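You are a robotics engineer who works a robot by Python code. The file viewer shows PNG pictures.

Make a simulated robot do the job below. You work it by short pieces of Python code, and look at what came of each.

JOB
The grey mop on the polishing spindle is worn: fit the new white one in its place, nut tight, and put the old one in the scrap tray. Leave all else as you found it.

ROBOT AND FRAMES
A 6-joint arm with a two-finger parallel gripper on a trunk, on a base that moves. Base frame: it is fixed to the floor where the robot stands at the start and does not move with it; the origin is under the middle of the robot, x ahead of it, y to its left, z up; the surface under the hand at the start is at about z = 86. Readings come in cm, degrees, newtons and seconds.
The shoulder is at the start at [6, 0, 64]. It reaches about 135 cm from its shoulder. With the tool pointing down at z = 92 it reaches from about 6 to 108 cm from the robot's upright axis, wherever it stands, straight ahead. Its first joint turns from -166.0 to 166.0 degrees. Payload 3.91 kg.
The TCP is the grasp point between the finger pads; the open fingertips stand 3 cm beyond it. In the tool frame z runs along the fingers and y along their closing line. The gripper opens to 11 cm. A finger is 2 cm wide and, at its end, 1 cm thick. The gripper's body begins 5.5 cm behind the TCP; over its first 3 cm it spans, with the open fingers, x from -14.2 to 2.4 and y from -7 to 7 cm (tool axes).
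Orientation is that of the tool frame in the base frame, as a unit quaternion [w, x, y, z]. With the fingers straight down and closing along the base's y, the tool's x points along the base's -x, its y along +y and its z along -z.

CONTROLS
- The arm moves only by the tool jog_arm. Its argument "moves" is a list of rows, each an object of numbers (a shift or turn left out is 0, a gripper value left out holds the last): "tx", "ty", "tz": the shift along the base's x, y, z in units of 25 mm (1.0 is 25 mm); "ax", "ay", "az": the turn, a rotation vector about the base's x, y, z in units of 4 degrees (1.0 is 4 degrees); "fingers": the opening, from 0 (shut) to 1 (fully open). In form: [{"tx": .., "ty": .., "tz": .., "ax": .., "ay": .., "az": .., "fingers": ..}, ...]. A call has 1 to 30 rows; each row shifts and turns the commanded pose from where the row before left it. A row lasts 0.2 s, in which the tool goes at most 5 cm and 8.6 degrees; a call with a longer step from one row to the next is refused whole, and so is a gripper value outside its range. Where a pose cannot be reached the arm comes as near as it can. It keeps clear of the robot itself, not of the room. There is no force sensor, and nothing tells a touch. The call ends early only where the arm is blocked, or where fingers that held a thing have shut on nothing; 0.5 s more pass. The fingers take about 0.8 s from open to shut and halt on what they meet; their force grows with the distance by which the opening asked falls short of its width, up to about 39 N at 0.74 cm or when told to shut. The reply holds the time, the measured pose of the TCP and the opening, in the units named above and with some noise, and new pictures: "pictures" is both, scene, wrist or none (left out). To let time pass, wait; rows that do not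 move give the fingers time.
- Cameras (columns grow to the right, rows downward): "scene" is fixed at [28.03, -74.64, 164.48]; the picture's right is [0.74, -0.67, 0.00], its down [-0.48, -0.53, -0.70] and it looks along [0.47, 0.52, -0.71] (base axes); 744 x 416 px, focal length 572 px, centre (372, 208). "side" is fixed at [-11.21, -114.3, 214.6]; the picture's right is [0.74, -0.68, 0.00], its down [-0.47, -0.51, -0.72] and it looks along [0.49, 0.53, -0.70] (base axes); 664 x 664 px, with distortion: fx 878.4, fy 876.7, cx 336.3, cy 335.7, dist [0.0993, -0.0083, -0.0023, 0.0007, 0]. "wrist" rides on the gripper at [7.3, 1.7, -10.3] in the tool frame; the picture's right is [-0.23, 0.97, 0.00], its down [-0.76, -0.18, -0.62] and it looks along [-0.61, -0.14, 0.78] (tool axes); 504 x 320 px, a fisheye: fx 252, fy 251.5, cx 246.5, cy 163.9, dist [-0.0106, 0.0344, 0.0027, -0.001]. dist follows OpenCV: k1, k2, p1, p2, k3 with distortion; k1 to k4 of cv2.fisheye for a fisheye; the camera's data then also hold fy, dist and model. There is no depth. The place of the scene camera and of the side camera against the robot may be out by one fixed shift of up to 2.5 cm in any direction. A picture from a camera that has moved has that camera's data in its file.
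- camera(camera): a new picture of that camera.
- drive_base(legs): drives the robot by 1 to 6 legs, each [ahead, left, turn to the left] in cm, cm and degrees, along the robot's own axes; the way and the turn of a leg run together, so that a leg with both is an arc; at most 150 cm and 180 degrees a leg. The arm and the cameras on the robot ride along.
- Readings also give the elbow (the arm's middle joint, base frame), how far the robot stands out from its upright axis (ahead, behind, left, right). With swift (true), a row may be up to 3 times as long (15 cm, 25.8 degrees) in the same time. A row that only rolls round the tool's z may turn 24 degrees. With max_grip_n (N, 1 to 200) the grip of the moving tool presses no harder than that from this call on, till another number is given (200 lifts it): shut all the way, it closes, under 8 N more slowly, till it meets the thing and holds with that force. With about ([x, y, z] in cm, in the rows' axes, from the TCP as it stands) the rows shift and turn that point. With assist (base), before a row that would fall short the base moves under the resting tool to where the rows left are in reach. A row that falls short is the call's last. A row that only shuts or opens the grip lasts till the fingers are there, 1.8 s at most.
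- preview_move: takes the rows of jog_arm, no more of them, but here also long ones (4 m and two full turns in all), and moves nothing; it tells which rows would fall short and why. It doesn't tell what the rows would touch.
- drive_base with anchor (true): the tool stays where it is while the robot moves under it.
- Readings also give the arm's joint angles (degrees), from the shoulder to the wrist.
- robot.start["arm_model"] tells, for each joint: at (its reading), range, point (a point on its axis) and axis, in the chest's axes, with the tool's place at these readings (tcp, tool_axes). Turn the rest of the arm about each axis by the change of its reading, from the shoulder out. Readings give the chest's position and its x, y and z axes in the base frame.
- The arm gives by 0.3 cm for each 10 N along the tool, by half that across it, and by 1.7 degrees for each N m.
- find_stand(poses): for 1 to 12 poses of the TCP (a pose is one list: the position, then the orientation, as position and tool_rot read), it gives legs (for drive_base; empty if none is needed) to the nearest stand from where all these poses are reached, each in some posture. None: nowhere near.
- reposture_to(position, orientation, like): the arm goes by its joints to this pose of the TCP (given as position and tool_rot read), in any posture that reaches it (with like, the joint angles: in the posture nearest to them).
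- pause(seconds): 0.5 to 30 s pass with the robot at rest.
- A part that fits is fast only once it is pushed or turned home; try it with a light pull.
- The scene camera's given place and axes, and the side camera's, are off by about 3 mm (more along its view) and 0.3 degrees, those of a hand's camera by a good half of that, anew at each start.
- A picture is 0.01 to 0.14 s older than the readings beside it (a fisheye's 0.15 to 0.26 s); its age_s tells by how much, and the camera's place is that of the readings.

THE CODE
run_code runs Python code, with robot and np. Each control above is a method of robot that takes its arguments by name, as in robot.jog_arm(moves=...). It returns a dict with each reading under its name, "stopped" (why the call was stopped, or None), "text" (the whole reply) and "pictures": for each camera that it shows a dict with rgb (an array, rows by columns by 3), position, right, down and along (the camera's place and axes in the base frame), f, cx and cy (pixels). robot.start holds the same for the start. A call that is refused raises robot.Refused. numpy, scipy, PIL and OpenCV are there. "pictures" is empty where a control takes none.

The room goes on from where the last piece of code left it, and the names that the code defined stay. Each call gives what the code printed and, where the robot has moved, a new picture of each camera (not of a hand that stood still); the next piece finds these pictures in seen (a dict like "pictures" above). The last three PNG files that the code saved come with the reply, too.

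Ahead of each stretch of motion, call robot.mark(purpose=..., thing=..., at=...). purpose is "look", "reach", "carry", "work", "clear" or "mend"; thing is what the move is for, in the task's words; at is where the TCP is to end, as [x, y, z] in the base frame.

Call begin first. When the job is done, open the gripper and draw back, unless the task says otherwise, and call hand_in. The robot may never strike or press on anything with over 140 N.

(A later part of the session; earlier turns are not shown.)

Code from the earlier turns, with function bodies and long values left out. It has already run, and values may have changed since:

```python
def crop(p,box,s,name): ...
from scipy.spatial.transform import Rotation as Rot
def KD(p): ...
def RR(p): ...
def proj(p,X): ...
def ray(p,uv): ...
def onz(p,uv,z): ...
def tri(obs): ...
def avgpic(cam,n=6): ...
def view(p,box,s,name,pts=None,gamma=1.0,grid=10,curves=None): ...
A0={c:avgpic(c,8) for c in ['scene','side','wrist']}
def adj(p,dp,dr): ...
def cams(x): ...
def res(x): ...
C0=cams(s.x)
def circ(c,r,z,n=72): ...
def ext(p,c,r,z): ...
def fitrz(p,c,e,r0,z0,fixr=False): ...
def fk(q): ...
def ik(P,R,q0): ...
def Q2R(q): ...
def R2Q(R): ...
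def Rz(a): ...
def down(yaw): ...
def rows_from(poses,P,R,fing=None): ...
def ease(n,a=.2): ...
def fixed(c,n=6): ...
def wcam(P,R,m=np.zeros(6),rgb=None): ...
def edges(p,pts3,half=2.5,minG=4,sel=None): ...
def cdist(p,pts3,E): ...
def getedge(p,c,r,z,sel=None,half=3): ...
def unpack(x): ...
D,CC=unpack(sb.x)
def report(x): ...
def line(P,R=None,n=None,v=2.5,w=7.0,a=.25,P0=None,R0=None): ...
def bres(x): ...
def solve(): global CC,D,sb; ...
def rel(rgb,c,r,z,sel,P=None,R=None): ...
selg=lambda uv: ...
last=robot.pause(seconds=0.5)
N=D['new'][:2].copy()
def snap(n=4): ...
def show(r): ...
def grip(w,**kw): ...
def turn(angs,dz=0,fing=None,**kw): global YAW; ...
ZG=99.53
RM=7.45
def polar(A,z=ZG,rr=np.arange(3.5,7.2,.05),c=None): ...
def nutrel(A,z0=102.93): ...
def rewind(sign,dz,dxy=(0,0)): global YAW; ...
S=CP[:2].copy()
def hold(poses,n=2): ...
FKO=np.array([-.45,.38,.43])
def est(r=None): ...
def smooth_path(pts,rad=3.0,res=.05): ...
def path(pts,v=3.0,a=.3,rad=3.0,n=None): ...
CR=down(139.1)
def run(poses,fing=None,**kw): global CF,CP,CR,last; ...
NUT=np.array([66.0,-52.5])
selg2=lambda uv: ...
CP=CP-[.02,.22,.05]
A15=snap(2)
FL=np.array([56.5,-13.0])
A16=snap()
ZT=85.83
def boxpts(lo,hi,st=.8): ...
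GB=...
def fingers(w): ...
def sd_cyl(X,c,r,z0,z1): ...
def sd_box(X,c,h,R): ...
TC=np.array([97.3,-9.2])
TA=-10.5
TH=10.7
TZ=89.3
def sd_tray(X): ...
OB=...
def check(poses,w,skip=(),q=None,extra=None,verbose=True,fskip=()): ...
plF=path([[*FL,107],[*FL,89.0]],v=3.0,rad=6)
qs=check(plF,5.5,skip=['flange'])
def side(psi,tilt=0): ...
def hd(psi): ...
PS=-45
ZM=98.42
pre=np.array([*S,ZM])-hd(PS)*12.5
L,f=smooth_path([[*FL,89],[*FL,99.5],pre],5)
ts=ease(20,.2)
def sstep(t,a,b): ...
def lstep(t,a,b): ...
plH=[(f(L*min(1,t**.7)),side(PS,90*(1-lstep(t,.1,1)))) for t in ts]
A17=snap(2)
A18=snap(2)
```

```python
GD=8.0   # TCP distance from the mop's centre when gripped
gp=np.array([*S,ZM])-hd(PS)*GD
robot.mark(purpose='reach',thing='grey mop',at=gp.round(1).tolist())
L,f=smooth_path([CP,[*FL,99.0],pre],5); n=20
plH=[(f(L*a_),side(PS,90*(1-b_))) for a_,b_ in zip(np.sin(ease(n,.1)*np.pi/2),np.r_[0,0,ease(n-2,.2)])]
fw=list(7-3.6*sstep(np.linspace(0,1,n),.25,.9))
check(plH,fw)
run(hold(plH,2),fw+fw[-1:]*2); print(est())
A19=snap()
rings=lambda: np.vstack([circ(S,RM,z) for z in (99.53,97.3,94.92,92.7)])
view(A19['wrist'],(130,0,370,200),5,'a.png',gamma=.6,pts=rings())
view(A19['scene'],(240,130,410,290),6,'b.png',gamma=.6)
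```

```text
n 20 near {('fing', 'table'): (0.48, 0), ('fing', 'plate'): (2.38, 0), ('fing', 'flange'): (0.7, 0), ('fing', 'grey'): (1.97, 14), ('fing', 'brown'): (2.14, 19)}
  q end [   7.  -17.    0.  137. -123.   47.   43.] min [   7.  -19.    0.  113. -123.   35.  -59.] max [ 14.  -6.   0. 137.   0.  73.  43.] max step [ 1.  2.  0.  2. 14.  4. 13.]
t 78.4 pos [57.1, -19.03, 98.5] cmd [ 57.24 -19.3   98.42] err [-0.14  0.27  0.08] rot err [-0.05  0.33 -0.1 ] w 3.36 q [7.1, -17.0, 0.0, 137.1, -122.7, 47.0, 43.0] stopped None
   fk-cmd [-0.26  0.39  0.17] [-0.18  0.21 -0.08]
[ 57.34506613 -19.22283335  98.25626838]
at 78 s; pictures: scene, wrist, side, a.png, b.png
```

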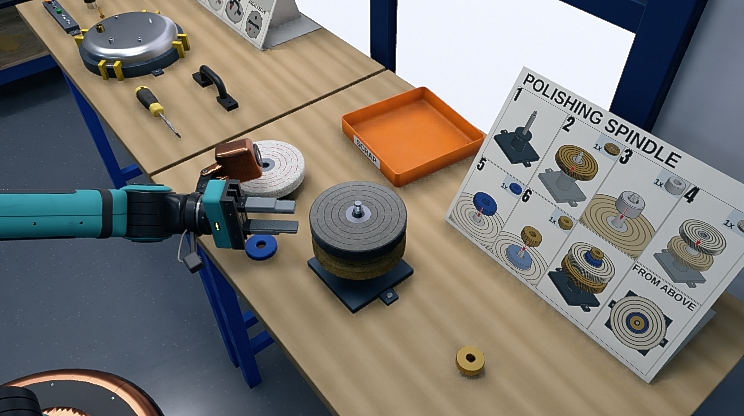

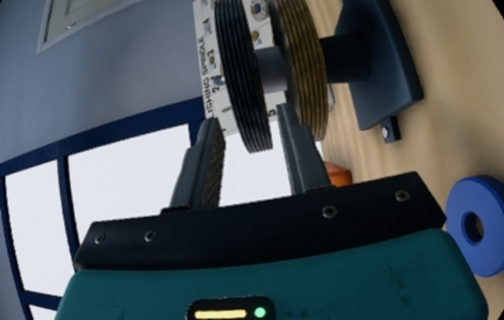

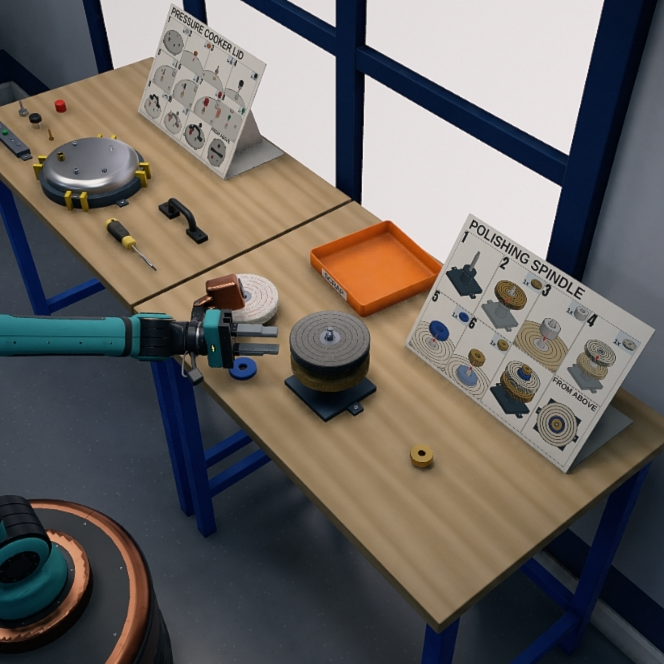

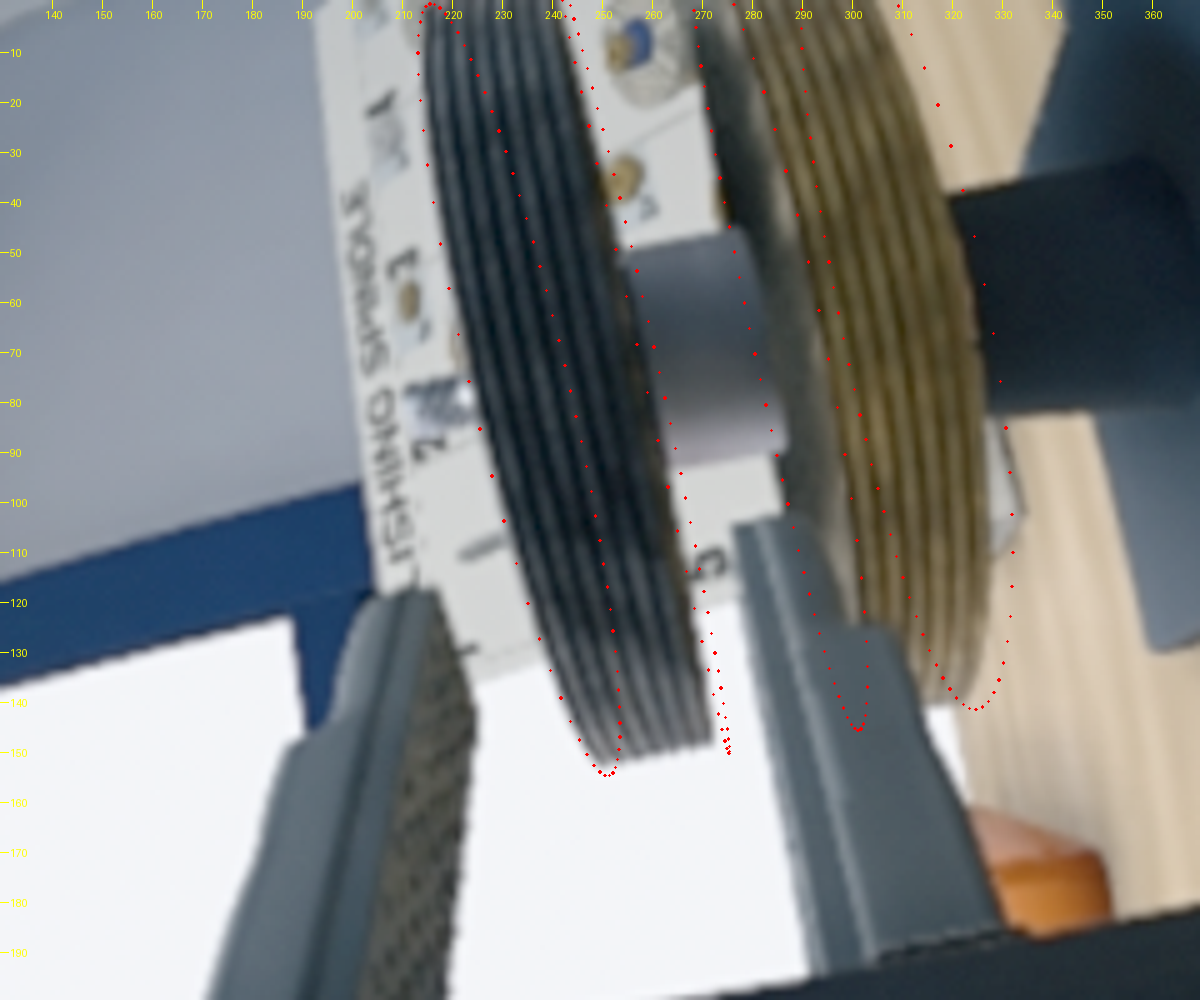

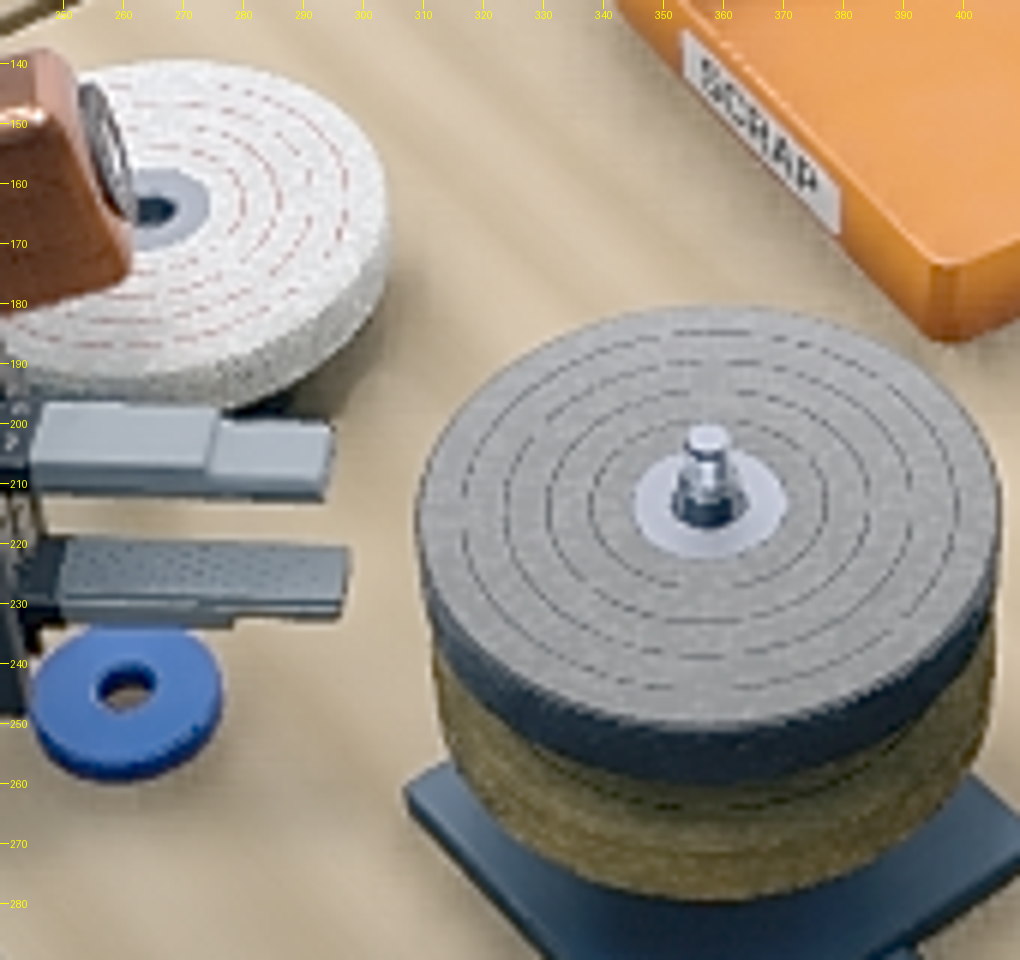

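```python
GD=7.7; ZM=98.52
gp=np.array([*S,ZM])-hd(PS)*GD
run(hold(line(gp,n=6),1)); print(est())
A20=snap(2)
grip(0,max_grip_n=200); print(est())
A21=snap()
view(A20['wrist'],(130,0,370,220),4,'a.png',gamma=.6,pts=np.vstack([circ(S,RM,z) for z in (99.52,97.52,95.05)]))
view(A21['wrist'],(130,0,370,220),4,'b.png',gamma=.6)
view(A21['scene'],(260,160,420,290),6,'c.png',gamma=.6)
```

```text
t 79.9 pos [60.55, -22.44, 98.57] cmd [ 60.64 -22.7   98.52] err [-0.09  0.26  0.05] rot err [-0.05  0.33 -0.1 ] w 3.36 q [11.3, -12.9, 0.0, 133.7, -127.5, 44.5, 46.8] stopped None
   fk-cmd [-0.27  0.36  0.27] [-0.22  0.12 -0.08]
[ 60.76327906 -22.63887523  98.39107955]
t 80.4 pos [60.57, -22.44, 98.62] cmd [ 60.64 -22.7   98.52] err [-0.07  0.26  0.1 ] rot err [-0.2   0.27 -0.1 ] w 2.19 q [11.2, -12.9, 0.0, 133.6, -127.3, 44.5, 46.7] stopped None
   fk-cmd [-0.21  0.42  0.35] [-0.14  0.06 -0.08]
[ 60.80043745 -22.60847253  98.45692828]
at 80 s; pictures: scene, wrist, side, a.png, b.png, c.png
```

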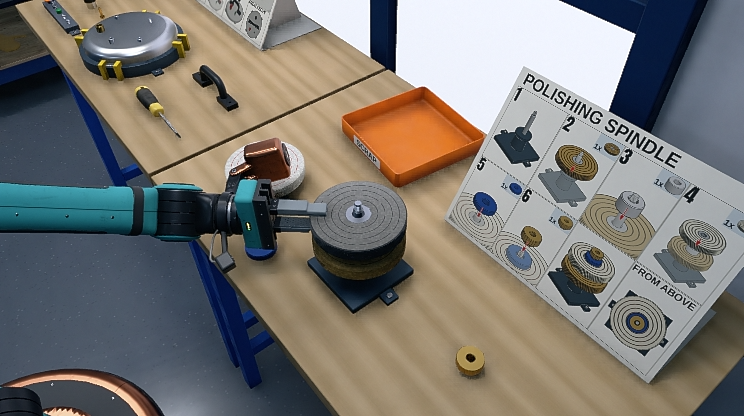

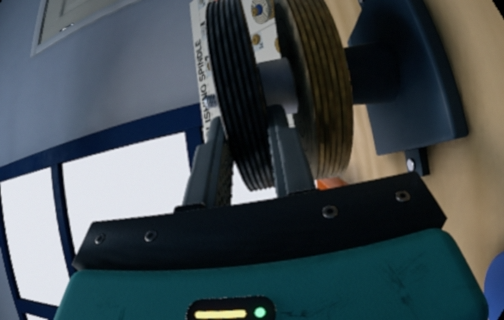

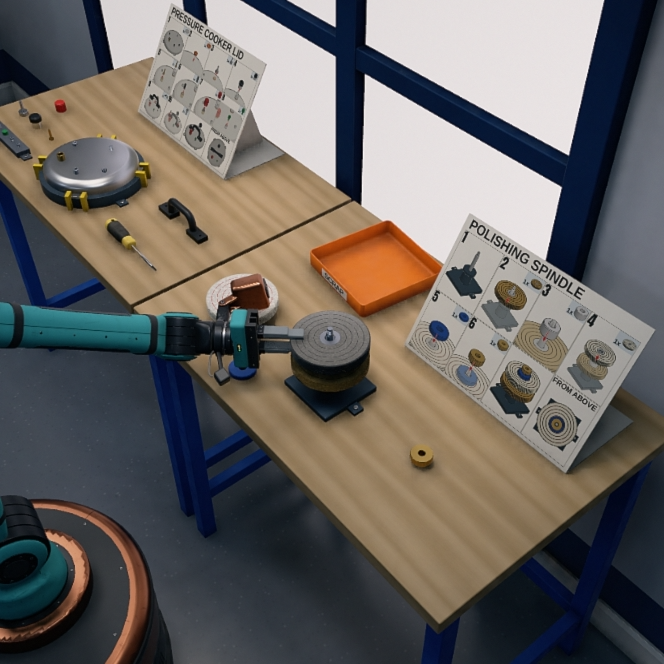

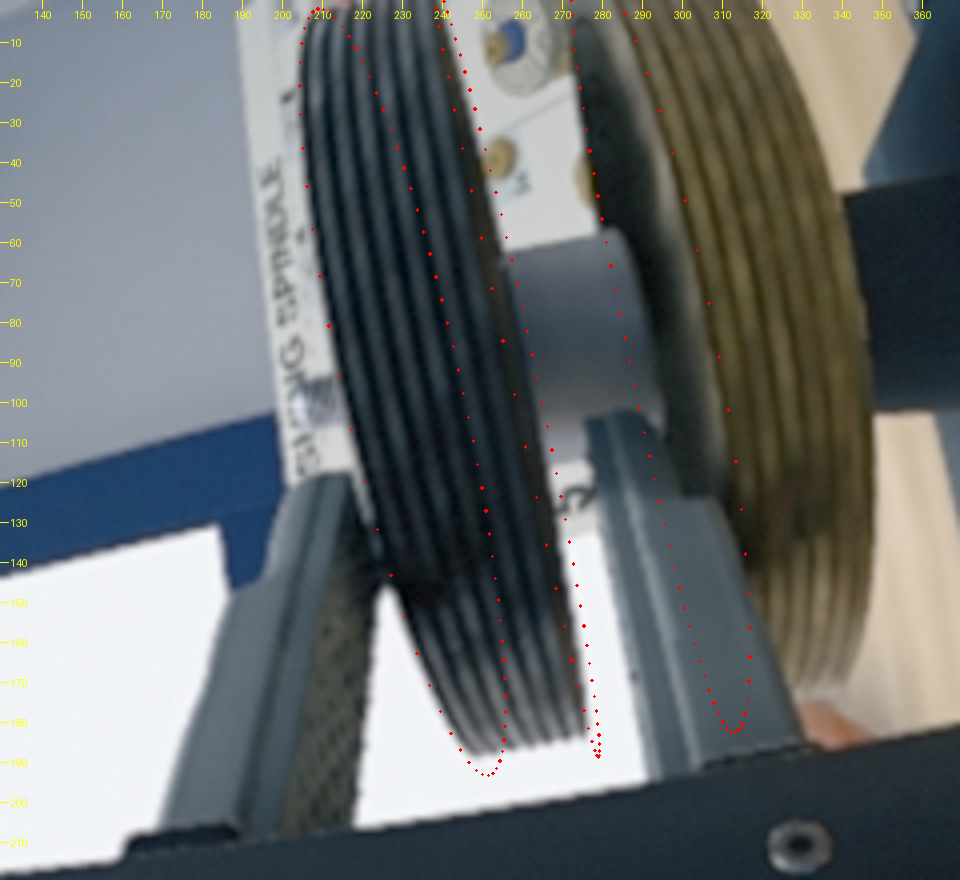

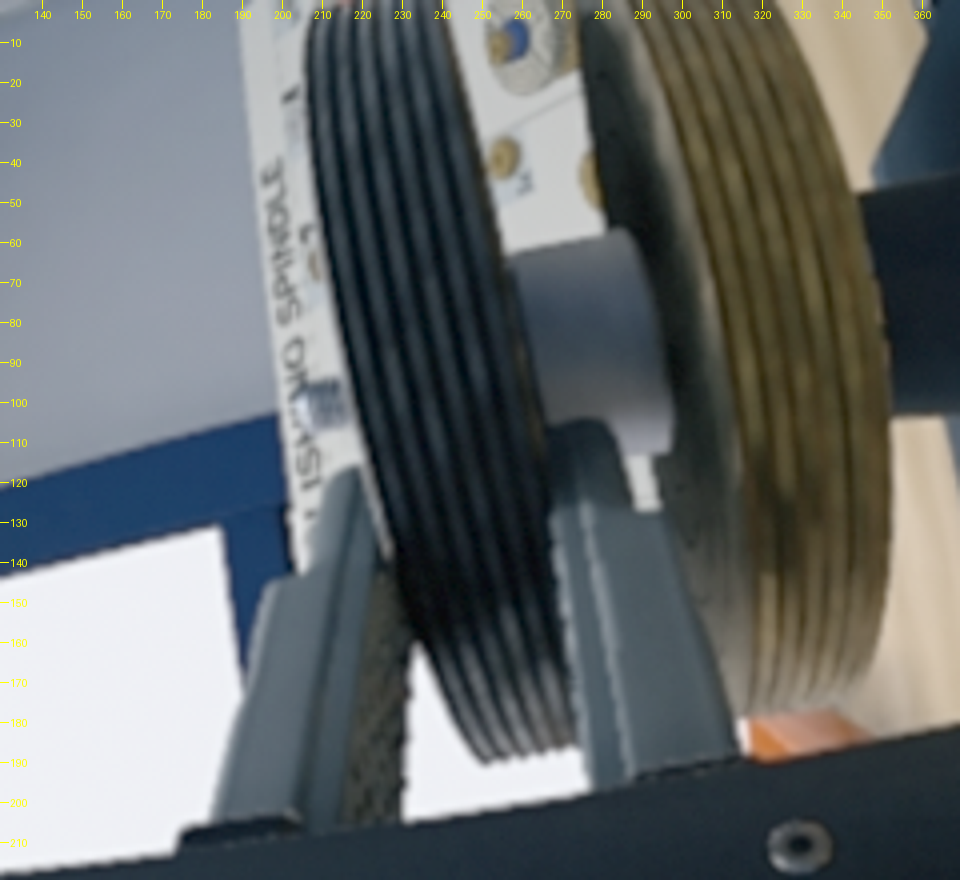

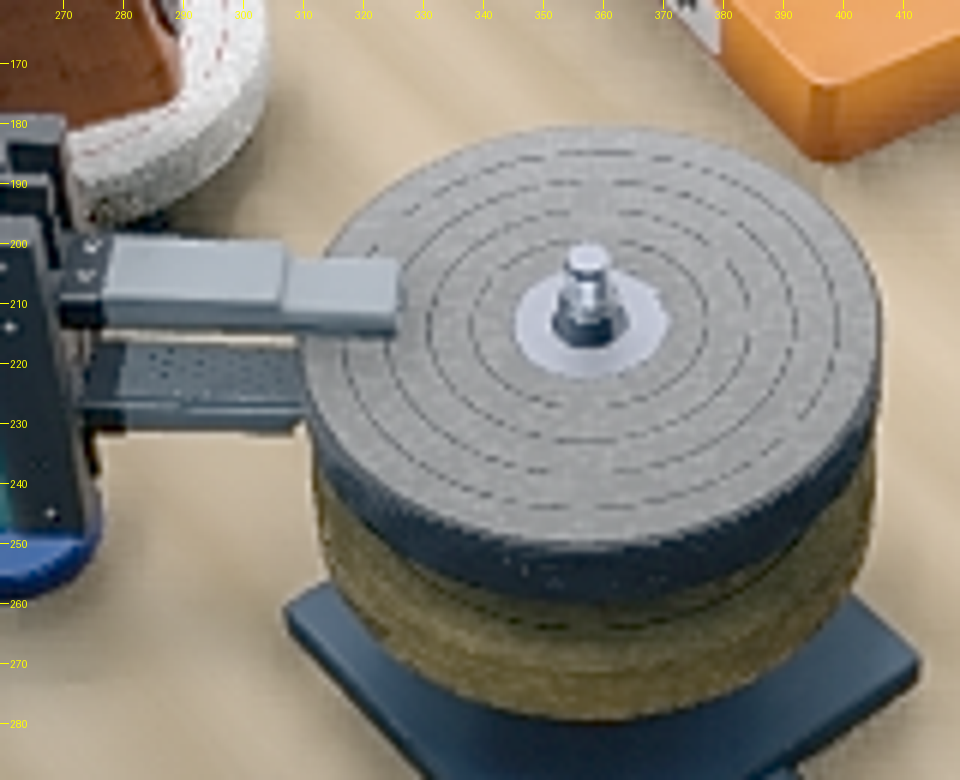

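```python
robot.mark(purpose='carry',thing='grey mop',at=[93.5,-4.5,94])
GP_OLD=CP.copy()
run(hold(line(CP+[0,0,5.6],n=10,a=.3),3)); print(est())
A22=snap(6)
view(A22['wrist'],(150,0,390,220),4.5,'a.png',gamma=.6,pts=np.vstack([circ(S,.6,102,24),circ(S,.78,100.3,24),circ(S,2,97.4,36)]))
view(A22['scene'],(260,130,420,290),6,'b.png',gamma=.6,pts=circ(S,RM,99.6+5.6))
```

```text
t 83.1 pos [60.49, -22.44, 104.12] cmd [ 60.64 -22.7  104.12] err [-0.15  0.26  0.  ] rot err [ 0.07  0.47 -0.03] w 2.19 q [11.3, -15.3, 0.0, 129.4, -121.1, 40.5, 38.3] stopped None
   fk-cmd [-0.26  0.35  0.07] [-0.03  0.38 -0.08]
[ 60.73940971 -22.64039125 103.86292278]
at 83 s; pictures: scene, wrist, side, a.png, b.png
```

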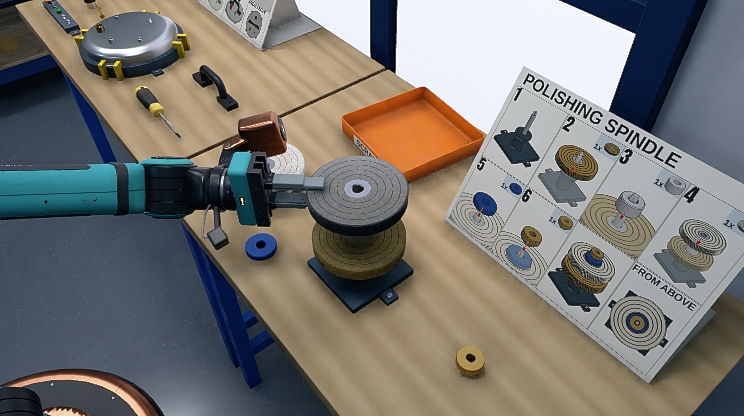

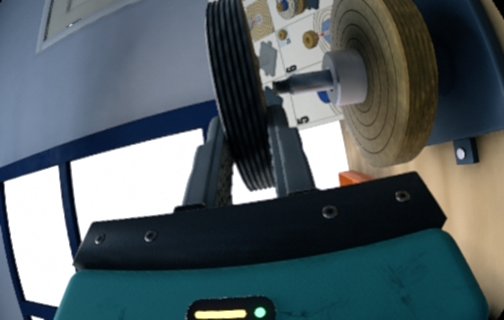

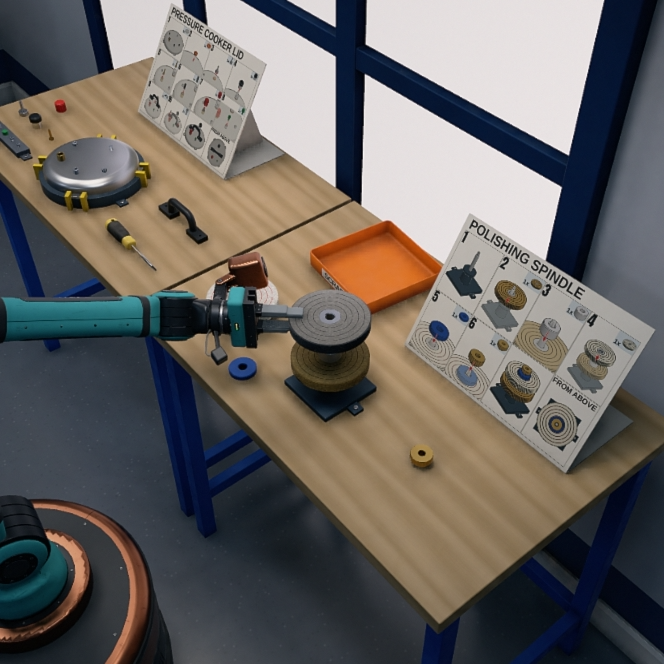

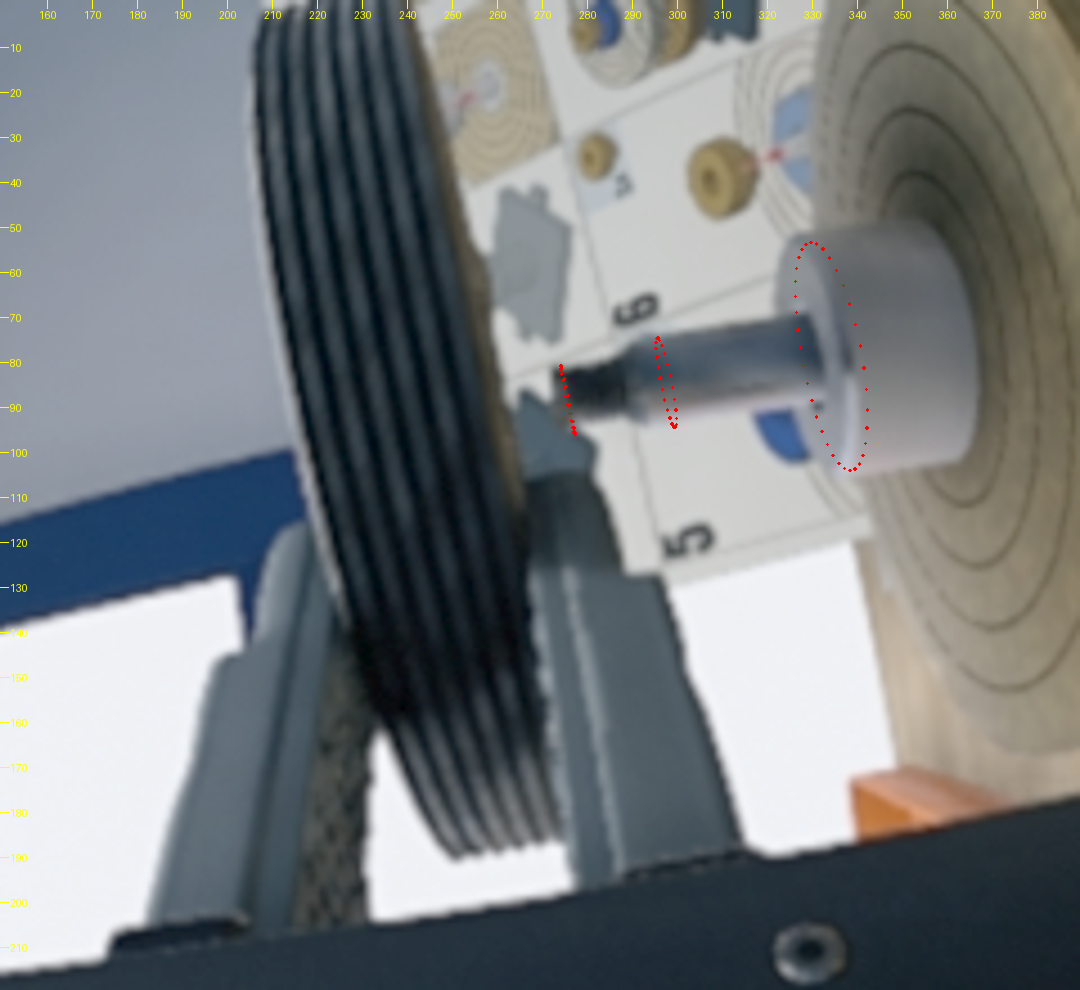

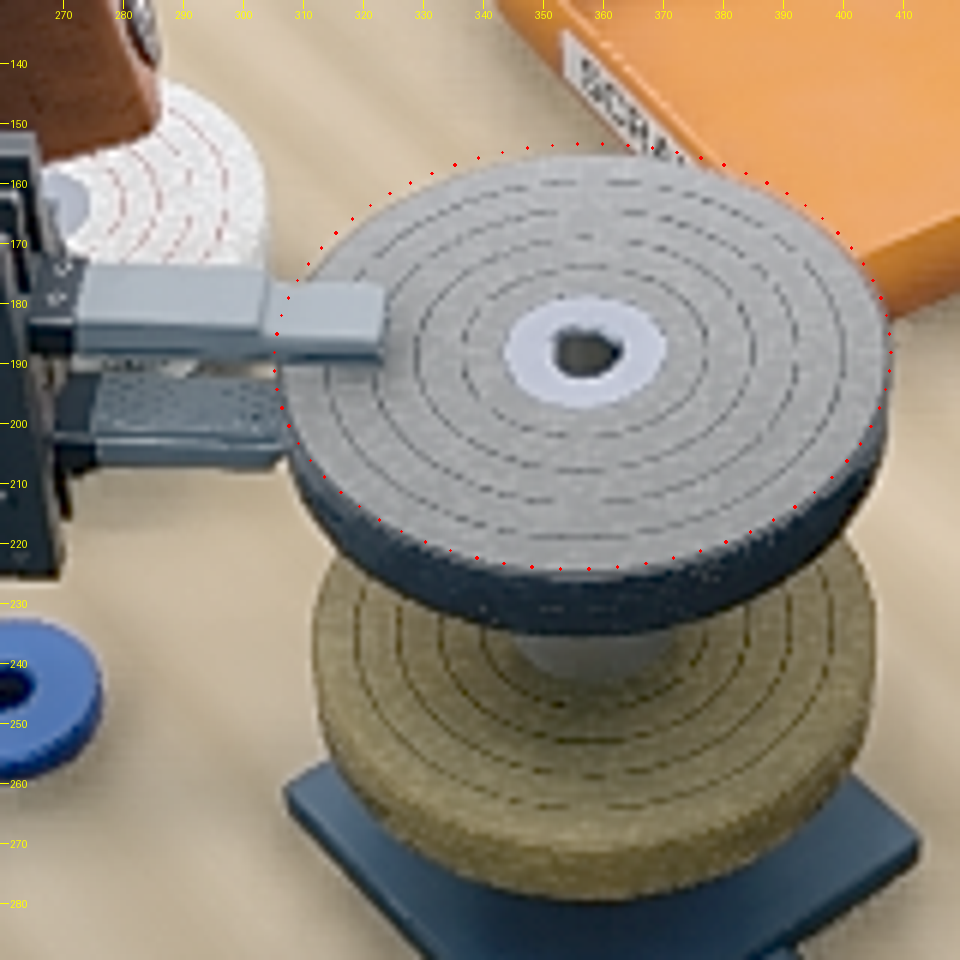

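```python
TZ=89.8
def rect(c,a,hx,hy,z,n=30,m=1.6):
    t=np.linspace(-1,1,n); out=[np.c_[np.full(n,hx),t*(hy-m)],np.c_[-t*(hx-m),np.full(n,hy)],np.c_[np.full(n,-hx),-t*(hy-m)],np.c_[t*(hx-m),np.full(n,-hy)]]
    return Rz(a).apply(np.c_[np.vstack(out),np.zeros(4*n)])+[*c,z]
cs=np.array([onz(C0['scene'],uv,TZ)[:2] for uv in [(341.5,118),(396.5,174),(422,86)]]); print(cs)
TC=(cs[1]+cs[2])/2; TA=-9.6; TH=10.85; print(TC)
p=dict(C0['scene']); p['rgb']=A0['scene']['rgb']
view(p,(330,75,500,200),6,'a.png',pts=rect(TC,TA,TH,TH,TZ))
PT=-54.0; ZF=ZT+.3
E_=np.array([*TC,ZF+.3])+hd(PT)*(RM+1.6)
def lay(al,th,o,w,back=0,up=0):
    R=side(PT,th); M=R.as_matrix(); a=np.radians(al)
    rim=E_-hd(PT)*2*RM*np.cos(a)+[0,0,2*RM*np.sin(a)]
    return (rim+(o-3)*M[:,2]-w/2*M[:,1]-hd(PT)*back+[0,0,up],R)
mop=np.vstack([np.c_[RM*np.cos(np.linspace(0,6.28,60)),np.full(60,y),GD+RM*np.sin(np.linspace(0,6.28,60))] for y in(-1.1,1.1)]+[np.c_[r_*np.cos(np.linspace(0,6.28,30)),np.full(30,1.1),GD+r_*np.sin(np.linspace(0,6.28,30))] for r_ in (1.5,3,4.5,6)])
P1,R1=lay(28,28,2.75,2.2); print(P1)
L,f=smooth_path([CP,CP+[1.5,1,2.5],[P1[0]-1,P1[1]-.5,106],P1],[2.5,8]); n=20; ts=ease(n,.3)
plT=[(f(L*t),side(PS+(PT-PS)*sstep(t,.05,.8),28*sstep(t,.25,.92))) for t in ts]
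qs=check(plT,2.2,skip=['grey'],extra=mop)
plL=[lay(22.6+(3.6-22.6)*t,28+18*t,2.68*(1-t),5) for t in np.r_[.04,.13,.26,.4,.54,.68,.8,.9,.97]]+[lay(3.6,46,0,5,back=b,up=u) for b,u in[(.4,0),(1.0,.1),(1.4,.3)]]
qs2=check(plL,5,skip=['grey'],q=qs[-1])
print(robot.preview_move(moves=rows_from(plT+plL[1::2],CP,CR))['text'])
```

```text
[[ 87.899064     2.31422454]
 [ 84.30029278 -18.09902185]
 [108.85133922  -0.8122417 ]]
[96.575816   -9.45563177]
[94.3362147  -6.37308504 94.51373653]
n 20 near {('held', 'spindle'): (1.4, 0), ('held', 'tray'): (0.3, 19), ('held', 'table'): (0.6, 19), ('body', 'tray'): (2.48, 19)}
  q end [ -6.  20.   0.  89. -69.  55.   5.] min [  -6.  -16.    0.   86. -121.   40.   -1.] max [ 11.  20.   0. 129. -66.  58.  38.] max step [2. 3. 0. 5. 8. 3. 6.]
n 12 near {('body', 'tray'): (1.53, 9), ('fing', 'tray'): (0.54, 9), ('fing', 'table'): (0.84, 9)}
  q end [ -6.  19.   0.  88. -46.  57.  -9.] min [ -6.  19.   0.  87. -68.  55. -10.] max [ -5.  20.   0.  89. -46.  57.   4.] max step [0. 0. 0. 0. 3. 0. 2.]
every row is in reach
at 83 s; pictures: scene, wrist, side, a.png
```

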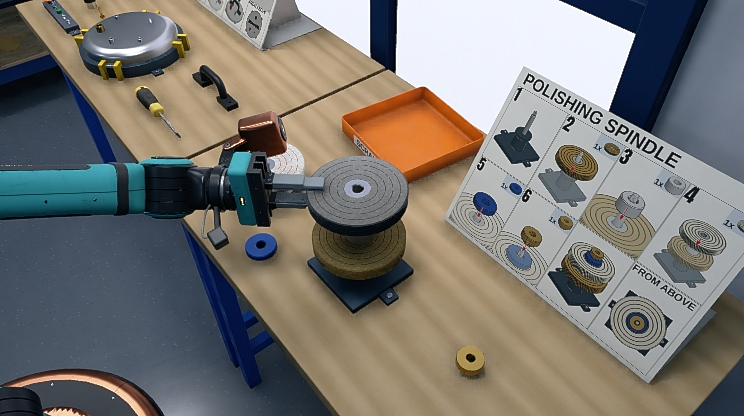

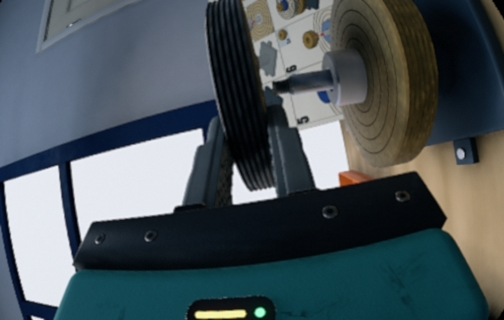

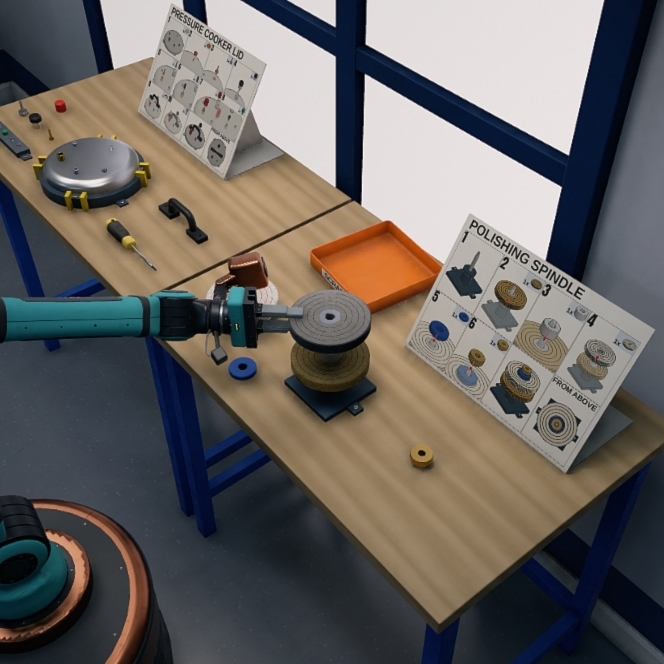

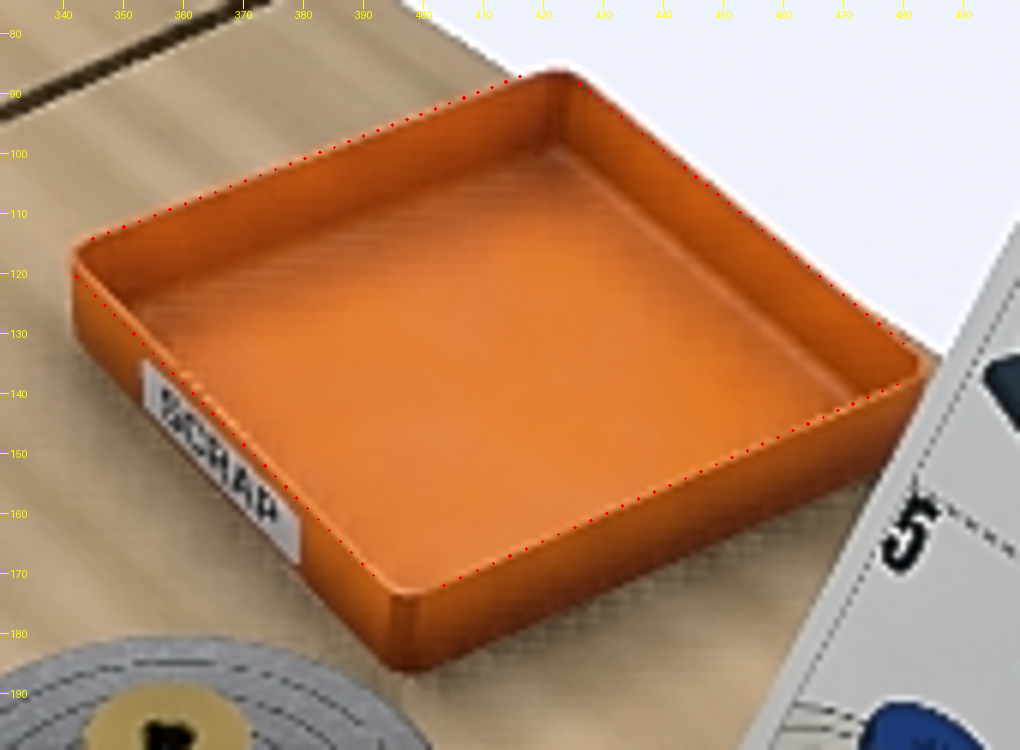

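```python
robot.mark(purpose='carry',thing='grey mop',at=P1.round(1).tolist())
run(hold(plT,1)); print(est())
A23=snap()
view(A23['scene'],(330,40,500,200),6,'a.png',gamma=.7)
view(A23['side'],(300,170,460,320),6,'b.png',gamma=.7)
view(A23['wrist'],(130,0,450,220),3.4,'c.png',gamma=.6)
```

```text
t 88.3 pos [94.23, -6.24, 94.69] cmd [94.34 -6.37 94.51] err [-0.11  0.13  0.18] rot err [-0.08  0.45  0.29] w 2.19 q [-6.2, 19.7, 0.0, 89.3, -68.5, 55.2, 4.3] stopped None
   fk-cmd [-0.48  0.3   0.65] [-0.07  0.19  0.33]
[94.34844471 -6.40708963 94.63679735]
at 88 s; pictures: scene, wrist, side, a.png, b.png, c.png
```

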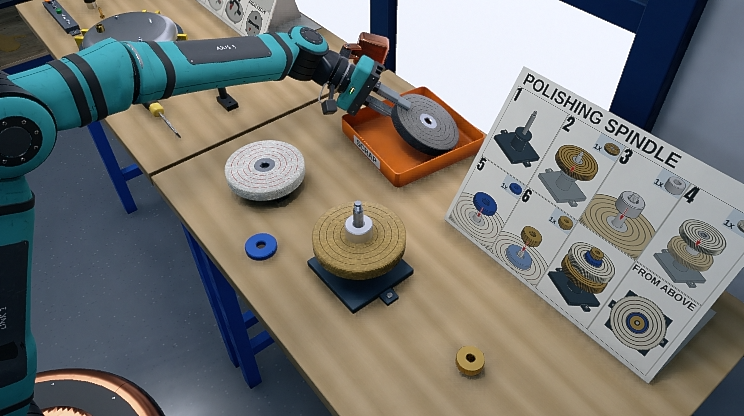

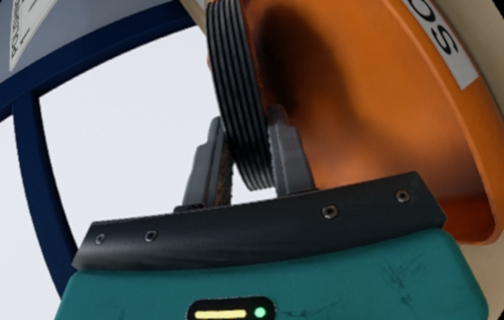

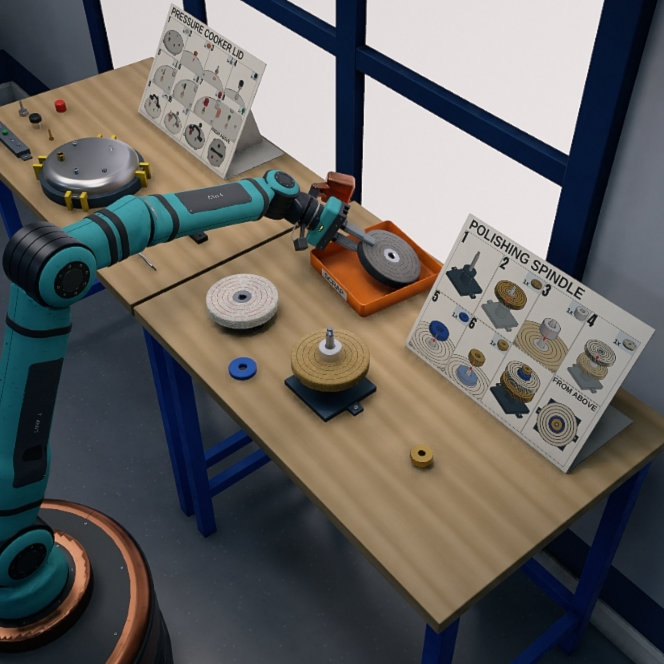

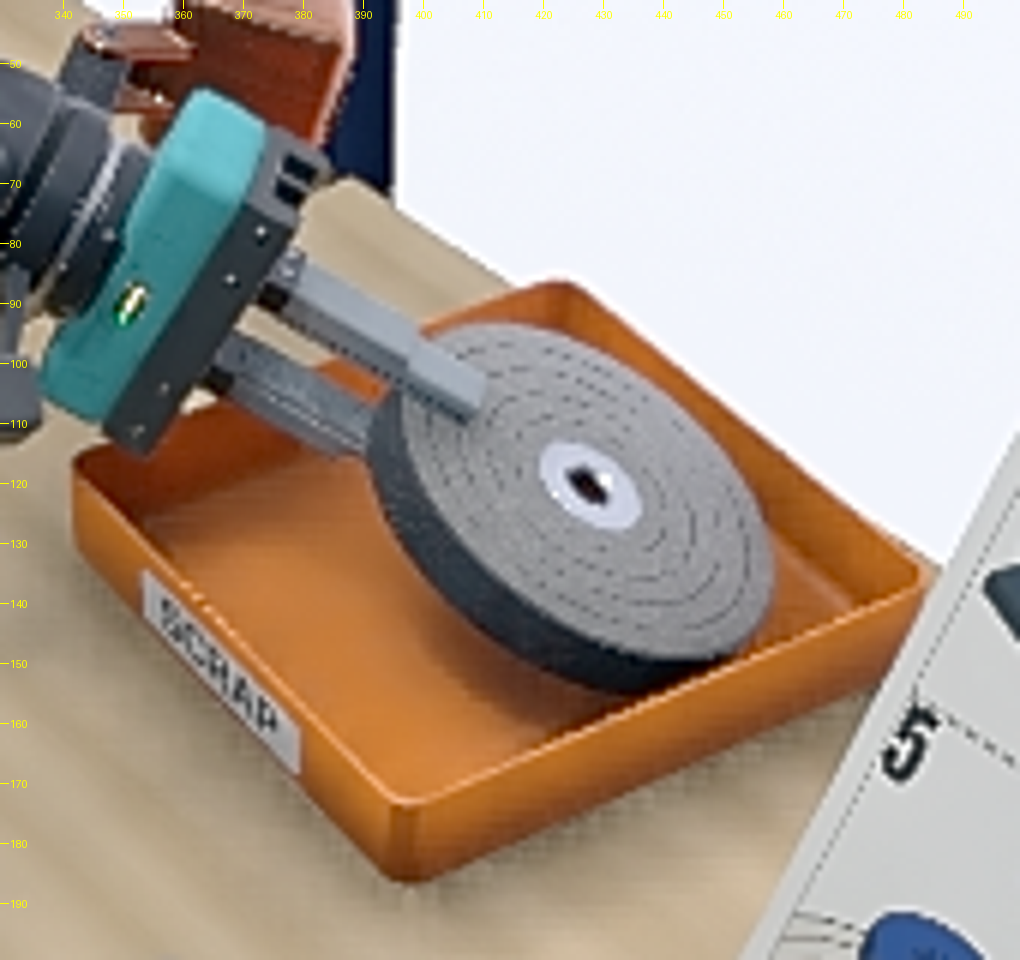

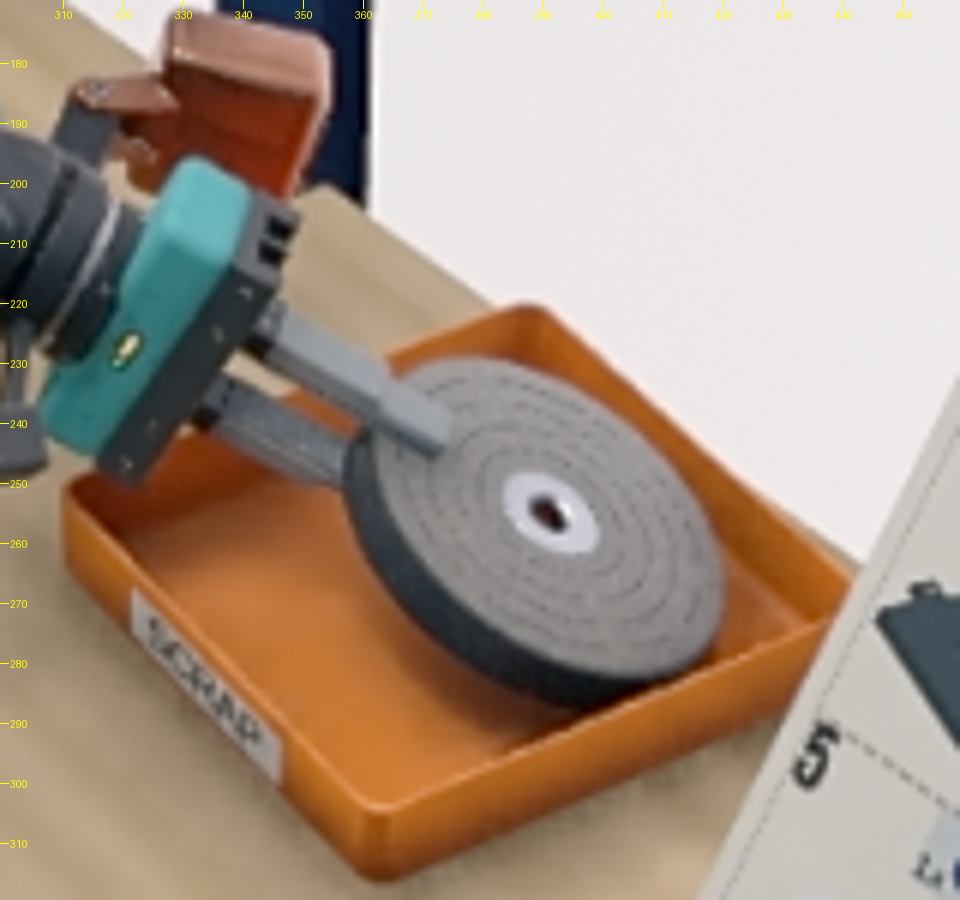

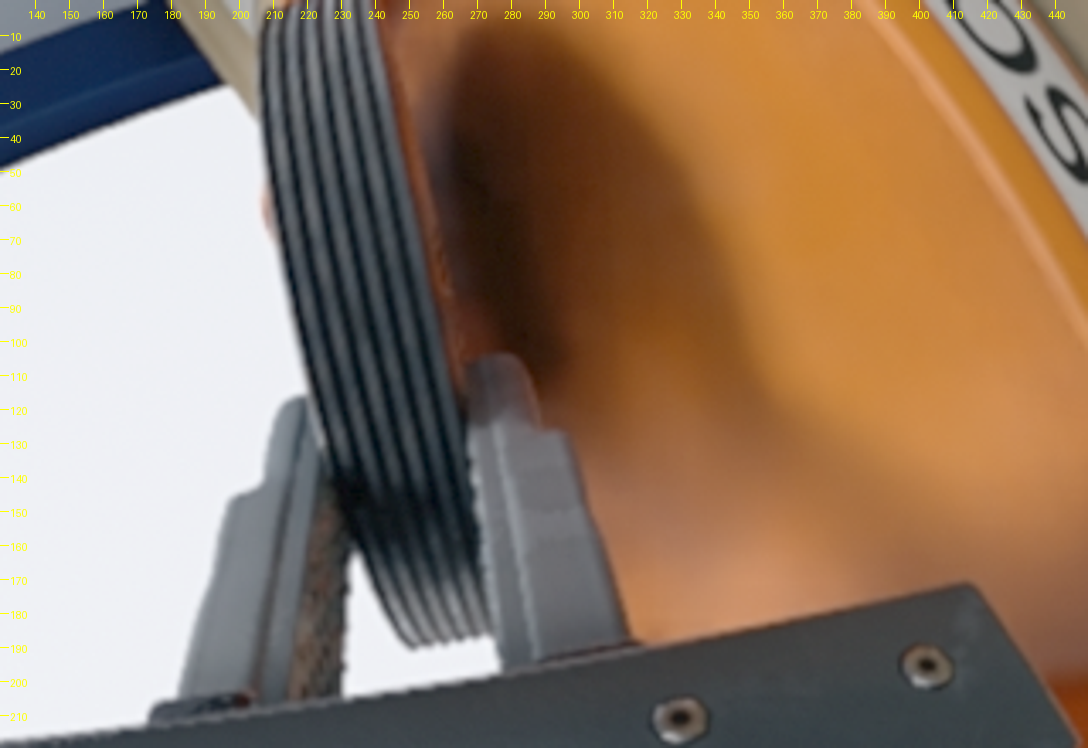

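```python
robot.mark(purpose='carry',thing='grey mop',at=plL[-1][0].round(1).tolist())
pre_=[(CP+[0,0,-.15],CR),(CP+[0,0,-.2],CR),(CP+[0,0,-.2],CR),(CP+[0,0,-.2],CR)]
run(hold(pre_+plL[1:],1),[2.0,2.8,3.7,4.5]+[5]*len(plL)); print(est())
A24=snap()
view(A24['scene'],(330,40,500,200),6,'a.png',gamma=.7)
view(A24['wrist'],(130,0,450,220),3.4,'c.png',gamma=.6)
```

```text
t 92.2 pos [91.96, -3.29, 91.66] cmd [92.16 -3.38 91.56] err [-0.2   0.09  0.1 ] rot err [0.06 0.15 0.41] w 5.01 q [-6.1, 19.2, 0.0, 87.8, -45.7, 56.9, -9.8] stopped None
   fk-cmd [-0.56  0.31  0.58] [ 0.04 -0.09  0.36]
[92.08801776 -3.43333711 91.61020106]
at 92 s; pictures: scene, wrist, side, a.png, c.png
```

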